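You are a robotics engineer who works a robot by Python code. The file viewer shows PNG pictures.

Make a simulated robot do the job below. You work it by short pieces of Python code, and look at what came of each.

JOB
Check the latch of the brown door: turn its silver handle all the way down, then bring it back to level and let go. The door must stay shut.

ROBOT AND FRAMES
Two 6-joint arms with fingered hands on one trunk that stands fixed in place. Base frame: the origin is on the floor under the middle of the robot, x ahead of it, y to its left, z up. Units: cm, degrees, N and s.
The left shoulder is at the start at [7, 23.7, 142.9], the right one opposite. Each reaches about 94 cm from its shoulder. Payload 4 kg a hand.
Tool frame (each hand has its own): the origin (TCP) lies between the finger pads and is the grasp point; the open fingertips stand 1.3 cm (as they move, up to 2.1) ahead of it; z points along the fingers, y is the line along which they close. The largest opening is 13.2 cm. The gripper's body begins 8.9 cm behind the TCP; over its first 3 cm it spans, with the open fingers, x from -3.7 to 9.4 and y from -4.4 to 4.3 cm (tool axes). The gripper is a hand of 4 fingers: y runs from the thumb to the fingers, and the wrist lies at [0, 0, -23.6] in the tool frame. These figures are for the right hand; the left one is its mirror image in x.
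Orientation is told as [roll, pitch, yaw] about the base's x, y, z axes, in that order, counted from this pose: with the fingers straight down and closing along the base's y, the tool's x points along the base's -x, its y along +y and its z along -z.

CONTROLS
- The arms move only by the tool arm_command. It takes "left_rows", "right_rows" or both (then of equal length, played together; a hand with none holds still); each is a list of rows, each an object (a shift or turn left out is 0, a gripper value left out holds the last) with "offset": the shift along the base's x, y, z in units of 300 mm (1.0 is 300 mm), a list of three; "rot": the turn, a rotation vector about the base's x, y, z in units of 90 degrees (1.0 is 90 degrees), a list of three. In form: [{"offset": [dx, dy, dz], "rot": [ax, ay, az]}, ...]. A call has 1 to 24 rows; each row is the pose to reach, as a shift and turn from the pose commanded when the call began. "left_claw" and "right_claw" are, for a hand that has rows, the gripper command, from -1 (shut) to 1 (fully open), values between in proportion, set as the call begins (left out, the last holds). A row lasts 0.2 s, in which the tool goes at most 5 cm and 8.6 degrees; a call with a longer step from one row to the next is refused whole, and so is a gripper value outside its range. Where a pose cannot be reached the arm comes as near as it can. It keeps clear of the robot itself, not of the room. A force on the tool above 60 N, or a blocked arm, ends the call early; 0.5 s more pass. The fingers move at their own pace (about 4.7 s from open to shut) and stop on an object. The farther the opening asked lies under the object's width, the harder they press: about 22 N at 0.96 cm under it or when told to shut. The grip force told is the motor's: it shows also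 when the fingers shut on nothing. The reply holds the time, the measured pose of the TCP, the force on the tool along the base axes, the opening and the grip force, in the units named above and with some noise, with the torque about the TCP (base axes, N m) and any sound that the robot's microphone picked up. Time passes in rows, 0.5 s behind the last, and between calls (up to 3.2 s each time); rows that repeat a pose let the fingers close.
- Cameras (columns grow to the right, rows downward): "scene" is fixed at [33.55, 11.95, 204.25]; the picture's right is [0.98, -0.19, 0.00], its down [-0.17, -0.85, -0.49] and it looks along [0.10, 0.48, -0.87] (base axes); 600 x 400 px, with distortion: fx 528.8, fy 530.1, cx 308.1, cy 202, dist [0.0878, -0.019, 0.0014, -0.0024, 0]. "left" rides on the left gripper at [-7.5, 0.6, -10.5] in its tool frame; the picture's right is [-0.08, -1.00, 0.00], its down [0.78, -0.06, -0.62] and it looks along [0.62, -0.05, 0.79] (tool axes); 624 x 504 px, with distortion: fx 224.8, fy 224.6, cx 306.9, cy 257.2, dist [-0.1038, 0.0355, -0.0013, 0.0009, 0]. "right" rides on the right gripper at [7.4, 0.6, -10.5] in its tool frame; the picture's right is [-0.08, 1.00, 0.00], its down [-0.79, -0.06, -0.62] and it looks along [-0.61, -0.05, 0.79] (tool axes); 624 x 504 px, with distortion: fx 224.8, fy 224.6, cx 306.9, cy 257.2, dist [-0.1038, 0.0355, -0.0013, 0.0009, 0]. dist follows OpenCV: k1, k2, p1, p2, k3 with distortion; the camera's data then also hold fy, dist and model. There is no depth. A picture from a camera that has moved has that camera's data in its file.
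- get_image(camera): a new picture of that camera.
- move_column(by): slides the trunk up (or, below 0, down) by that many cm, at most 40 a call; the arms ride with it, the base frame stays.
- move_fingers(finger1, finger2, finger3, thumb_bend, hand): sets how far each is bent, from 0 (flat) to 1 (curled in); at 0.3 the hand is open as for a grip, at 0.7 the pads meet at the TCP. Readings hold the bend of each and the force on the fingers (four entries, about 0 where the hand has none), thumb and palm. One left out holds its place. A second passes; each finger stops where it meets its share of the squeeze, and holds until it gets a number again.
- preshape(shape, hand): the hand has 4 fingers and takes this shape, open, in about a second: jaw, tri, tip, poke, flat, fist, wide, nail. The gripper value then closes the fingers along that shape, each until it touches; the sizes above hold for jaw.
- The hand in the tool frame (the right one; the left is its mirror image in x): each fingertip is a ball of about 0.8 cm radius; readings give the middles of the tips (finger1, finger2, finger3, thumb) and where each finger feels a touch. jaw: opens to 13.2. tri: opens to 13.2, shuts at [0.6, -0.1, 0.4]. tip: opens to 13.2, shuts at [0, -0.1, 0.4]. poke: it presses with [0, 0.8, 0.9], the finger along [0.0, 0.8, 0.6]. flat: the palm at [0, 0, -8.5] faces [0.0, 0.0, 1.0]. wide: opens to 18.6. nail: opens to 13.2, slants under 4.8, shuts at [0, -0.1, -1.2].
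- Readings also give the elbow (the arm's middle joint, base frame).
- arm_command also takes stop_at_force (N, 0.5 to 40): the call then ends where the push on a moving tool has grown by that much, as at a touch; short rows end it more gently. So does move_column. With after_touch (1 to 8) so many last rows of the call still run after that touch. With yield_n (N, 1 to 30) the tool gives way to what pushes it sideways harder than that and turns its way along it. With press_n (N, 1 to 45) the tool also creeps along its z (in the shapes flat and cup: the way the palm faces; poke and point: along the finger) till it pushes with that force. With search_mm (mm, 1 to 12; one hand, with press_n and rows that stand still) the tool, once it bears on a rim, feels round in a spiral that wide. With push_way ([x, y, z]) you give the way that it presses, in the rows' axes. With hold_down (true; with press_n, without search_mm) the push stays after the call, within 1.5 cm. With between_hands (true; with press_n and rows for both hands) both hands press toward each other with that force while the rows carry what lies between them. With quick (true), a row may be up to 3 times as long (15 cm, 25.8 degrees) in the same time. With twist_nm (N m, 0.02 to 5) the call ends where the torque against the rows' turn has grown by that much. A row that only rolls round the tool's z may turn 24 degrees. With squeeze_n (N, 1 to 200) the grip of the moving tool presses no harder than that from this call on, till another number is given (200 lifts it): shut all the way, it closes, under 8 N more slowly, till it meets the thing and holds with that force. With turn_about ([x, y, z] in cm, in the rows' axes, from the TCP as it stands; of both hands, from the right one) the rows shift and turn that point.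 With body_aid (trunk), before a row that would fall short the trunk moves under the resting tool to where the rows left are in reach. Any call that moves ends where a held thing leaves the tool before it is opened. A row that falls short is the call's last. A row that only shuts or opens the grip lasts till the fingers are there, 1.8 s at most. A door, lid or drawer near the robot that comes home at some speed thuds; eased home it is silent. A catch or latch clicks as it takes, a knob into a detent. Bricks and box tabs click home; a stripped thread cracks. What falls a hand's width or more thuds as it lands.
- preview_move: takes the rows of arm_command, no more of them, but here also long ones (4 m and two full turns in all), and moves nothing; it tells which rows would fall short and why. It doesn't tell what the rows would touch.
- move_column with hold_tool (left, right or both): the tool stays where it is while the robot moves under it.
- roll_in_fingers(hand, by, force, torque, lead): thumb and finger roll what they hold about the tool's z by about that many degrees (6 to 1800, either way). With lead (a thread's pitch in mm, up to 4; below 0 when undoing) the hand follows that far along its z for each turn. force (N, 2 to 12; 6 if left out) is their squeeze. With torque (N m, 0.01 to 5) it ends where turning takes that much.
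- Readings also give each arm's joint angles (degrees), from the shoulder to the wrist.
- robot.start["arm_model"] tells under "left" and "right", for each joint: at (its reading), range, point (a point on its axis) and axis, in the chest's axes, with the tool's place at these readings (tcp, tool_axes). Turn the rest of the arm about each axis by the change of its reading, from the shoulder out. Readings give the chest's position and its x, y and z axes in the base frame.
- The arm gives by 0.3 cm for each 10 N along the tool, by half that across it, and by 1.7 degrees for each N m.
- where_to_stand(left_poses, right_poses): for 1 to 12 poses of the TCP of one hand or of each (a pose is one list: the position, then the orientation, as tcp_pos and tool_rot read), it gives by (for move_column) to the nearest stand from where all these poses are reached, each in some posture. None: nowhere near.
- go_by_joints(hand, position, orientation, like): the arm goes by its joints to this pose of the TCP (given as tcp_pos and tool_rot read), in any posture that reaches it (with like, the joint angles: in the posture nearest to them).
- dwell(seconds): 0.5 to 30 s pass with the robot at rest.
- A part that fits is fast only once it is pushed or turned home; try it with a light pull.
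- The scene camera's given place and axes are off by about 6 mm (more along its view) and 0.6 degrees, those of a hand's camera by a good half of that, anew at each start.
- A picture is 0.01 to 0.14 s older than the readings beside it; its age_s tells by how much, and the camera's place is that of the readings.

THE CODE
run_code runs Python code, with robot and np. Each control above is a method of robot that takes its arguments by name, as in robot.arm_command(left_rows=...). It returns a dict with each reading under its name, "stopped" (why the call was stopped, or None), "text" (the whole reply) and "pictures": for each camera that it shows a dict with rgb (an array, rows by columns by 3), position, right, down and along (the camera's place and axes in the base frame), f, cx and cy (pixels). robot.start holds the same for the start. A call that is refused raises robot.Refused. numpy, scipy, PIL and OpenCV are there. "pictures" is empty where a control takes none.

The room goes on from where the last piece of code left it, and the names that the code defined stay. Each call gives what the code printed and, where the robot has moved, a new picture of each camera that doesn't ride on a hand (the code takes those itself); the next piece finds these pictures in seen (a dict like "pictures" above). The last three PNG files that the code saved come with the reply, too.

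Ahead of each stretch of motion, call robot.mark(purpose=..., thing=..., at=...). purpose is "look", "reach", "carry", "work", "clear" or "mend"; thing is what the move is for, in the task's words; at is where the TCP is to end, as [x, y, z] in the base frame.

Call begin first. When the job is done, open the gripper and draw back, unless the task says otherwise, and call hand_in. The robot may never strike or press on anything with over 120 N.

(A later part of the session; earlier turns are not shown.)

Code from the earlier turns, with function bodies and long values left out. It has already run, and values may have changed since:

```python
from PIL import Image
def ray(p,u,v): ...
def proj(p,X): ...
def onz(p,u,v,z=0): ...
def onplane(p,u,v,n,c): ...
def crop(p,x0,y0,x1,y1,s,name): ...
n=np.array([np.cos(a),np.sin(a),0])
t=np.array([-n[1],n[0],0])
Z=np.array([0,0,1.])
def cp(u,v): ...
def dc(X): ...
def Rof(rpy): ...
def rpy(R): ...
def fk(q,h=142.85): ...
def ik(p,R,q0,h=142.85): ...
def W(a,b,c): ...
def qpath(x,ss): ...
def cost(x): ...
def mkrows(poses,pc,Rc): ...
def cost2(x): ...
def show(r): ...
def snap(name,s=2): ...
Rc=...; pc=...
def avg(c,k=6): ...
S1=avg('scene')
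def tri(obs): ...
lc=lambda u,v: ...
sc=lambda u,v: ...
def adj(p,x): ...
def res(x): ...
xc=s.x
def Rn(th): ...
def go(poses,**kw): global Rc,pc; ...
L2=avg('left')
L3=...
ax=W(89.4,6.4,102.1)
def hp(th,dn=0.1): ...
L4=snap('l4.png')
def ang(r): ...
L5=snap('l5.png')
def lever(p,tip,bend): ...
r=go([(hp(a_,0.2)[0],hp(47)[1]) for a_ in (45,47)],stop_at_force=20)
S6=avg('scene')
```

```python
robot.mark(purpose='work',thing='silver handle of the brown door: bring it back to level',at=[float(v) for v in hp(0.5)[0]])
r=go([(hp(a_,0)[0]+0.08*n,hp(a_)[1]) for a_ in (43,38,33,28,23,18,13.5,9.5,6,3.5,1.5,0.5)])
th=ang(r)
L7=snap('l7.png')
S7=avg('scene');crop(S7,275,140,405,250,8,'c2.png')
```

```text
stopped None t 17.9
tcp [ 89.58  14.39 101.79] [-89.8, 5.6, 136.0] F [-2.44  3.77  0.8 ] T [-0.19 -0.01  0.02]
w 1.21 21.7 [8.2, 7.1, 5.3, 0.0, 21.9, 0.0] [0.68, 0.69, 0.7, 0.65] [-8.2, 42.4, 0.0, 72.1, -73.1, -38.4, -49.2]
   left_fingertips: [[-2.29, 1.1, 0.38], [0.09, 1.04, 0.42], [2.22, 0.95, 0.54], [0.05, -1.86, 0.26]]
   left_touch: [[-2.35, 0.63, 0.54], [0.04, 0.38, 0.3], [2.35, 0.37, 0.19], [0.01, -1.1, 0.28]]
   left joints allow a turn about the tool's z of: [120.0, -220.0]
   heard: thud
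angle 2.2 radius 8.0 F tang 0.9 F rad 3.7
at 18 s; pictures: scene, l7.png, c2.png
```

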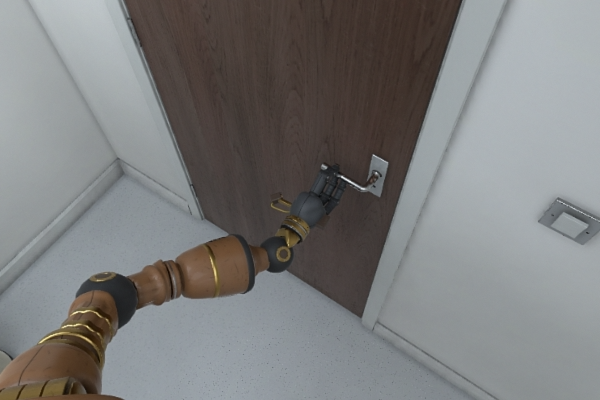

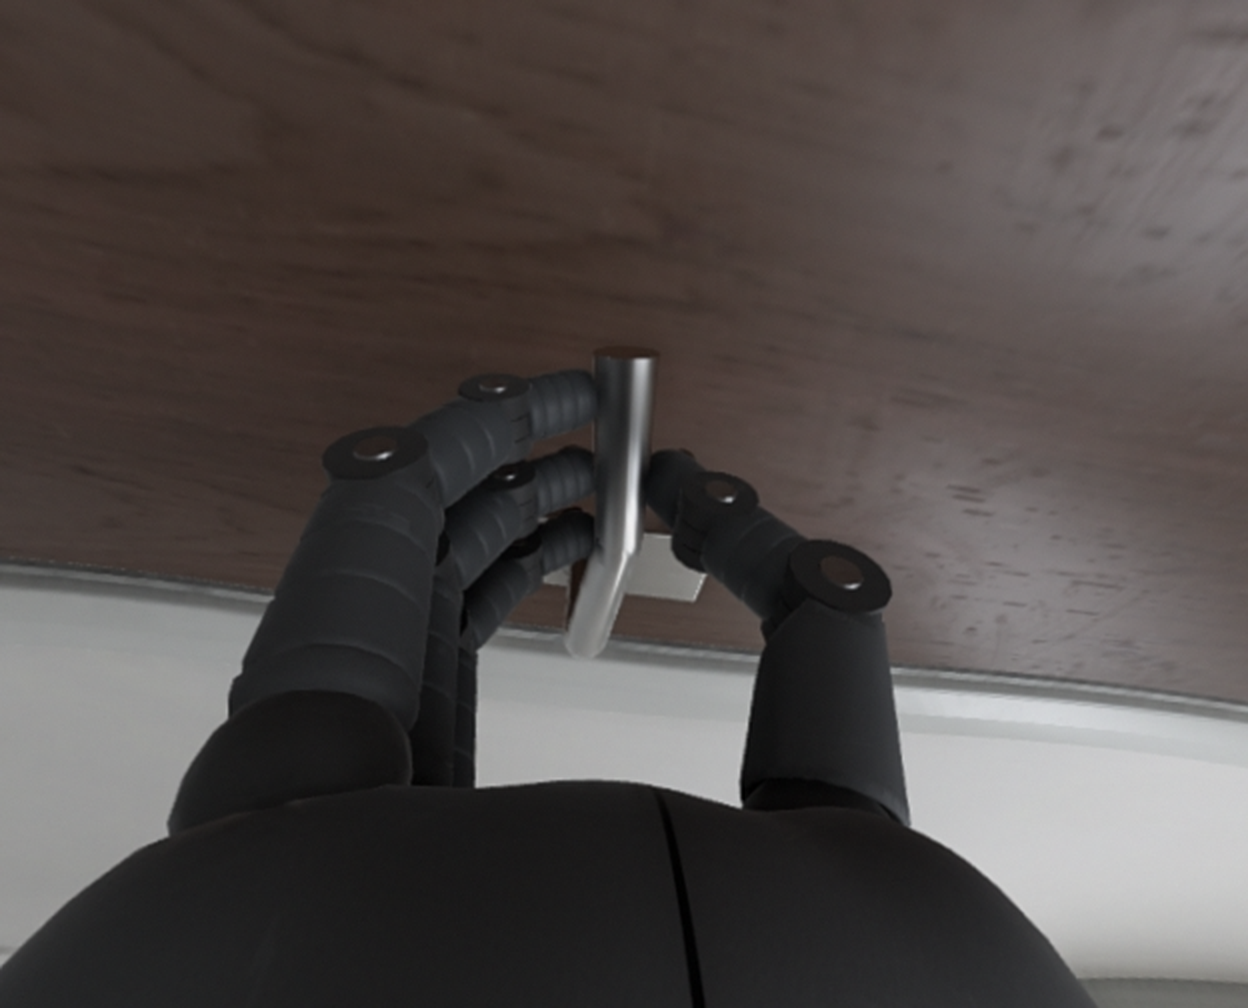

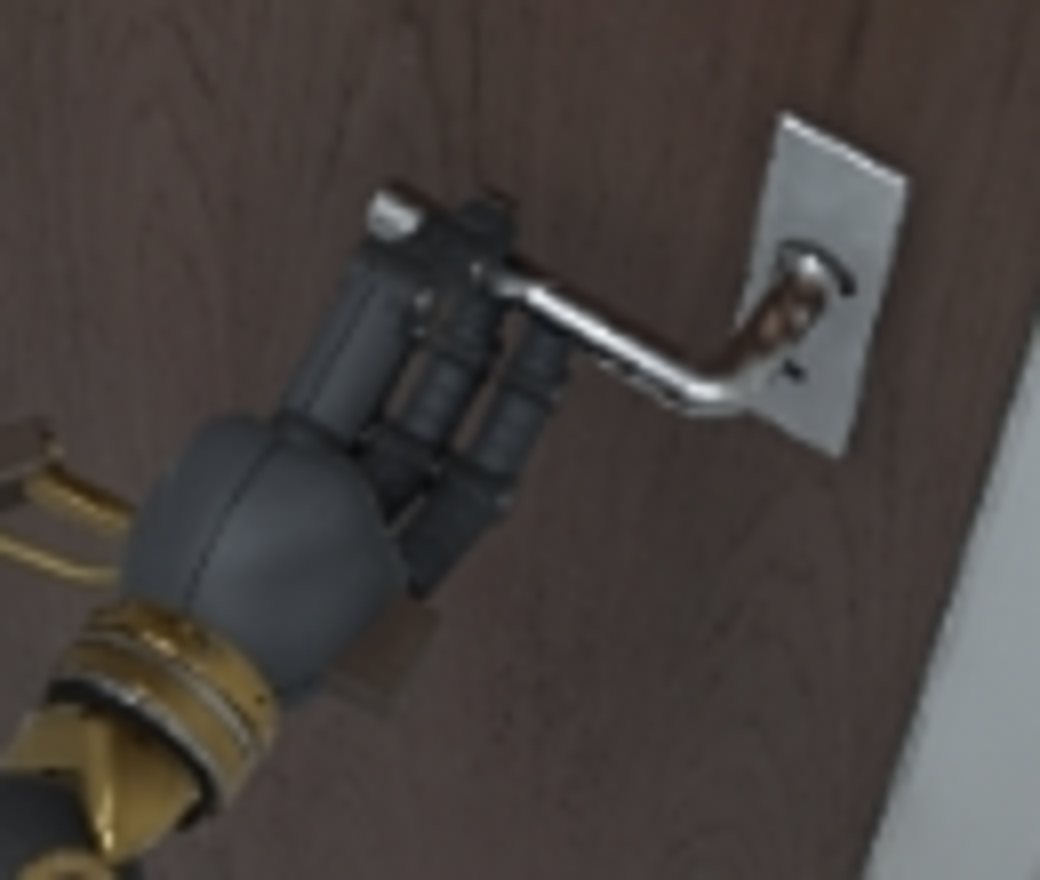

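```python
end=pc-15*n
robot.mark(purpose='clear',thing='silver handle of the brown door',at=[float(v) for v in end])
r=go([(pc,Rc)],left_claw=-0.4)
if r['left_grip_width']>3 and max(r['left_finger forces'])<1:
    pa=pc.copy()
    r=go([(pa+(end-pa)*(0.5-0.5*np.cos(np.pi*i/12)),Rc) for i in range(1,13)],left_claw=1)
L8=snap('l8.png')
S8=avg('scene');crop(S8,275,140,405,250,8,'c2.png')
d=np.abs(S8['rgb'].astype(float)-S1['rgb'].astype(float)).mean(2)
Image.fromarray(np.clip(d*8,0,255).astype(np.uint8)).resize((1200,800)).save('d.png')
```

```text
stopped None t 20.4
tcp [ 89.57  14.41 101.57] [-89.7, 4.6, 135.4] F [-0.21  0.07 -0.3 ] T [-0.02  0.02 -0.04]
w 3.98 0.1 [0.0, 0.0, 0.0, 0.0, 0.0, 0.1] [0.58, 0.58, 0.58, 0.58] [-8.3, 42.6, 0.0, 71.9, -73.5, -37.9, -49.5]
   left_mean force: [-0.42, 0.15, 0.29]
   left_fingertips: [[-2.31, 2.69, 0.47], [-0.04, 2.72, 0.51], [2.36, 2.69, 0.5], [0.06, -2.99, 0.42]]
   left joints allow a turn about the tool's z of: [120.0, -220.0]
stopped None t 23.1
tcp [ 74.75  14.44 101.88] [-89.7, 4.8, 135.6] F [ 0.36  0.21 -0.3 ] T [-0.01  0.03 -0.02]
w 13.15 0.0 [0.0, 0.0, 0.1, 0.0, 0.0, 0.0] [0.3, 0.29, 0.29, 0.3] [-31.9, 42.5, 0.0, 98.7, -68.8, -56.0, -54.5]
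   left_fingertips: [[-2.26, 7.39, 0.51], [0.0, 7.44, 0.53], [2.27, 7.34, 0.62], [0.0, -7.51, 0.39]]
   left joints allow a turn about the tool's z of: [110.0, -220.0]
at 23 s; pictures: scene, l8.png, c2.png, d.png
```

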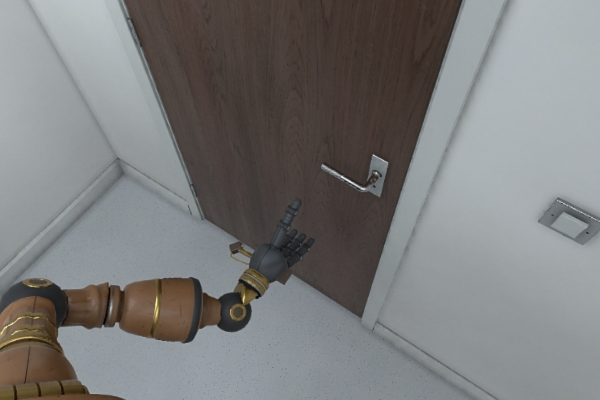

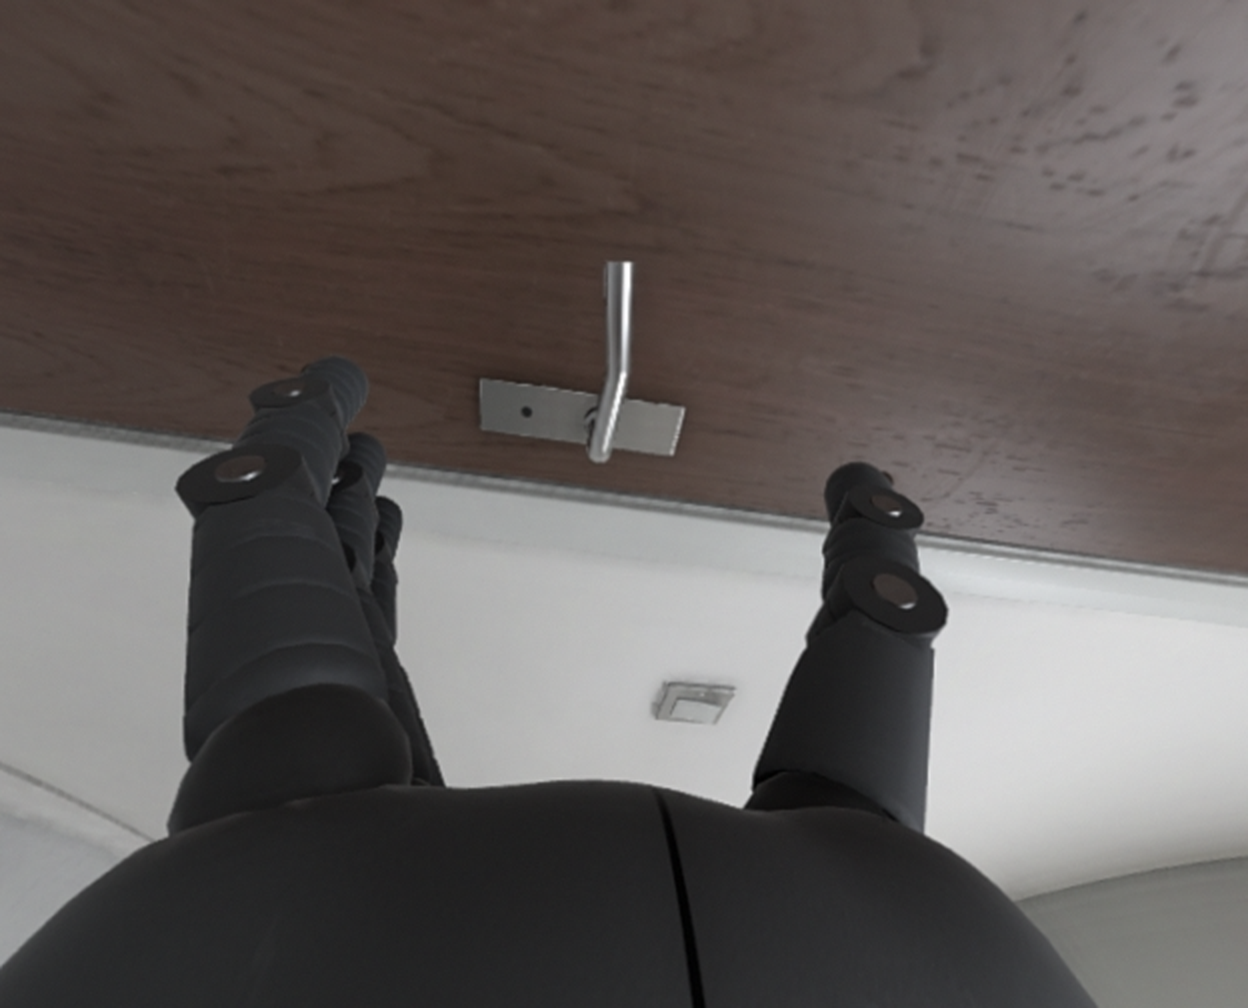

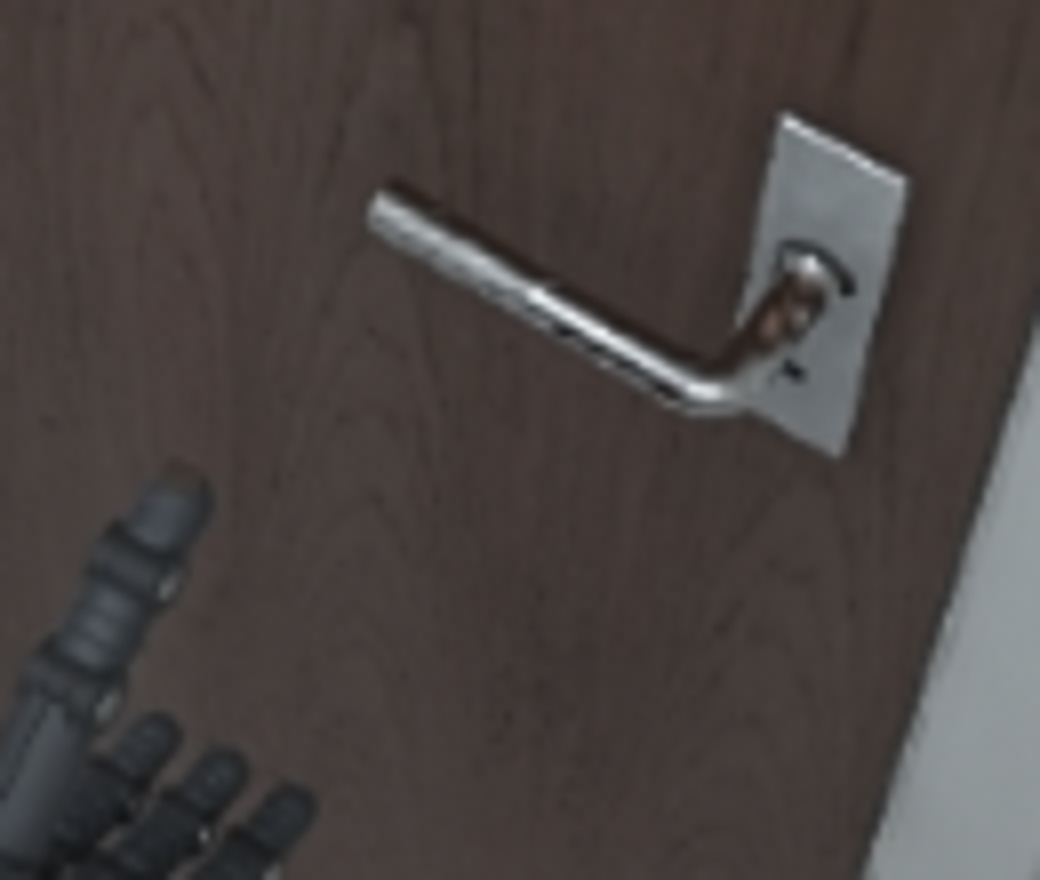

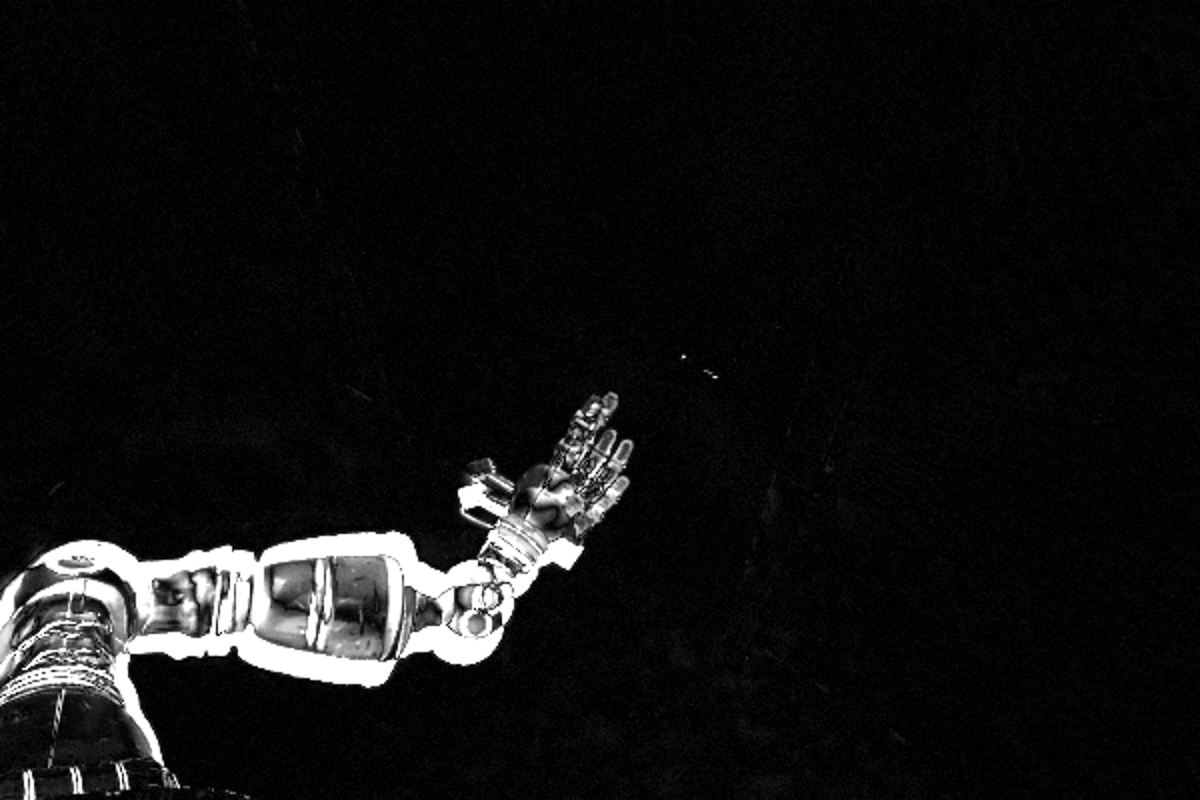

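Request:
hand_in()

```text
Handed in.
```

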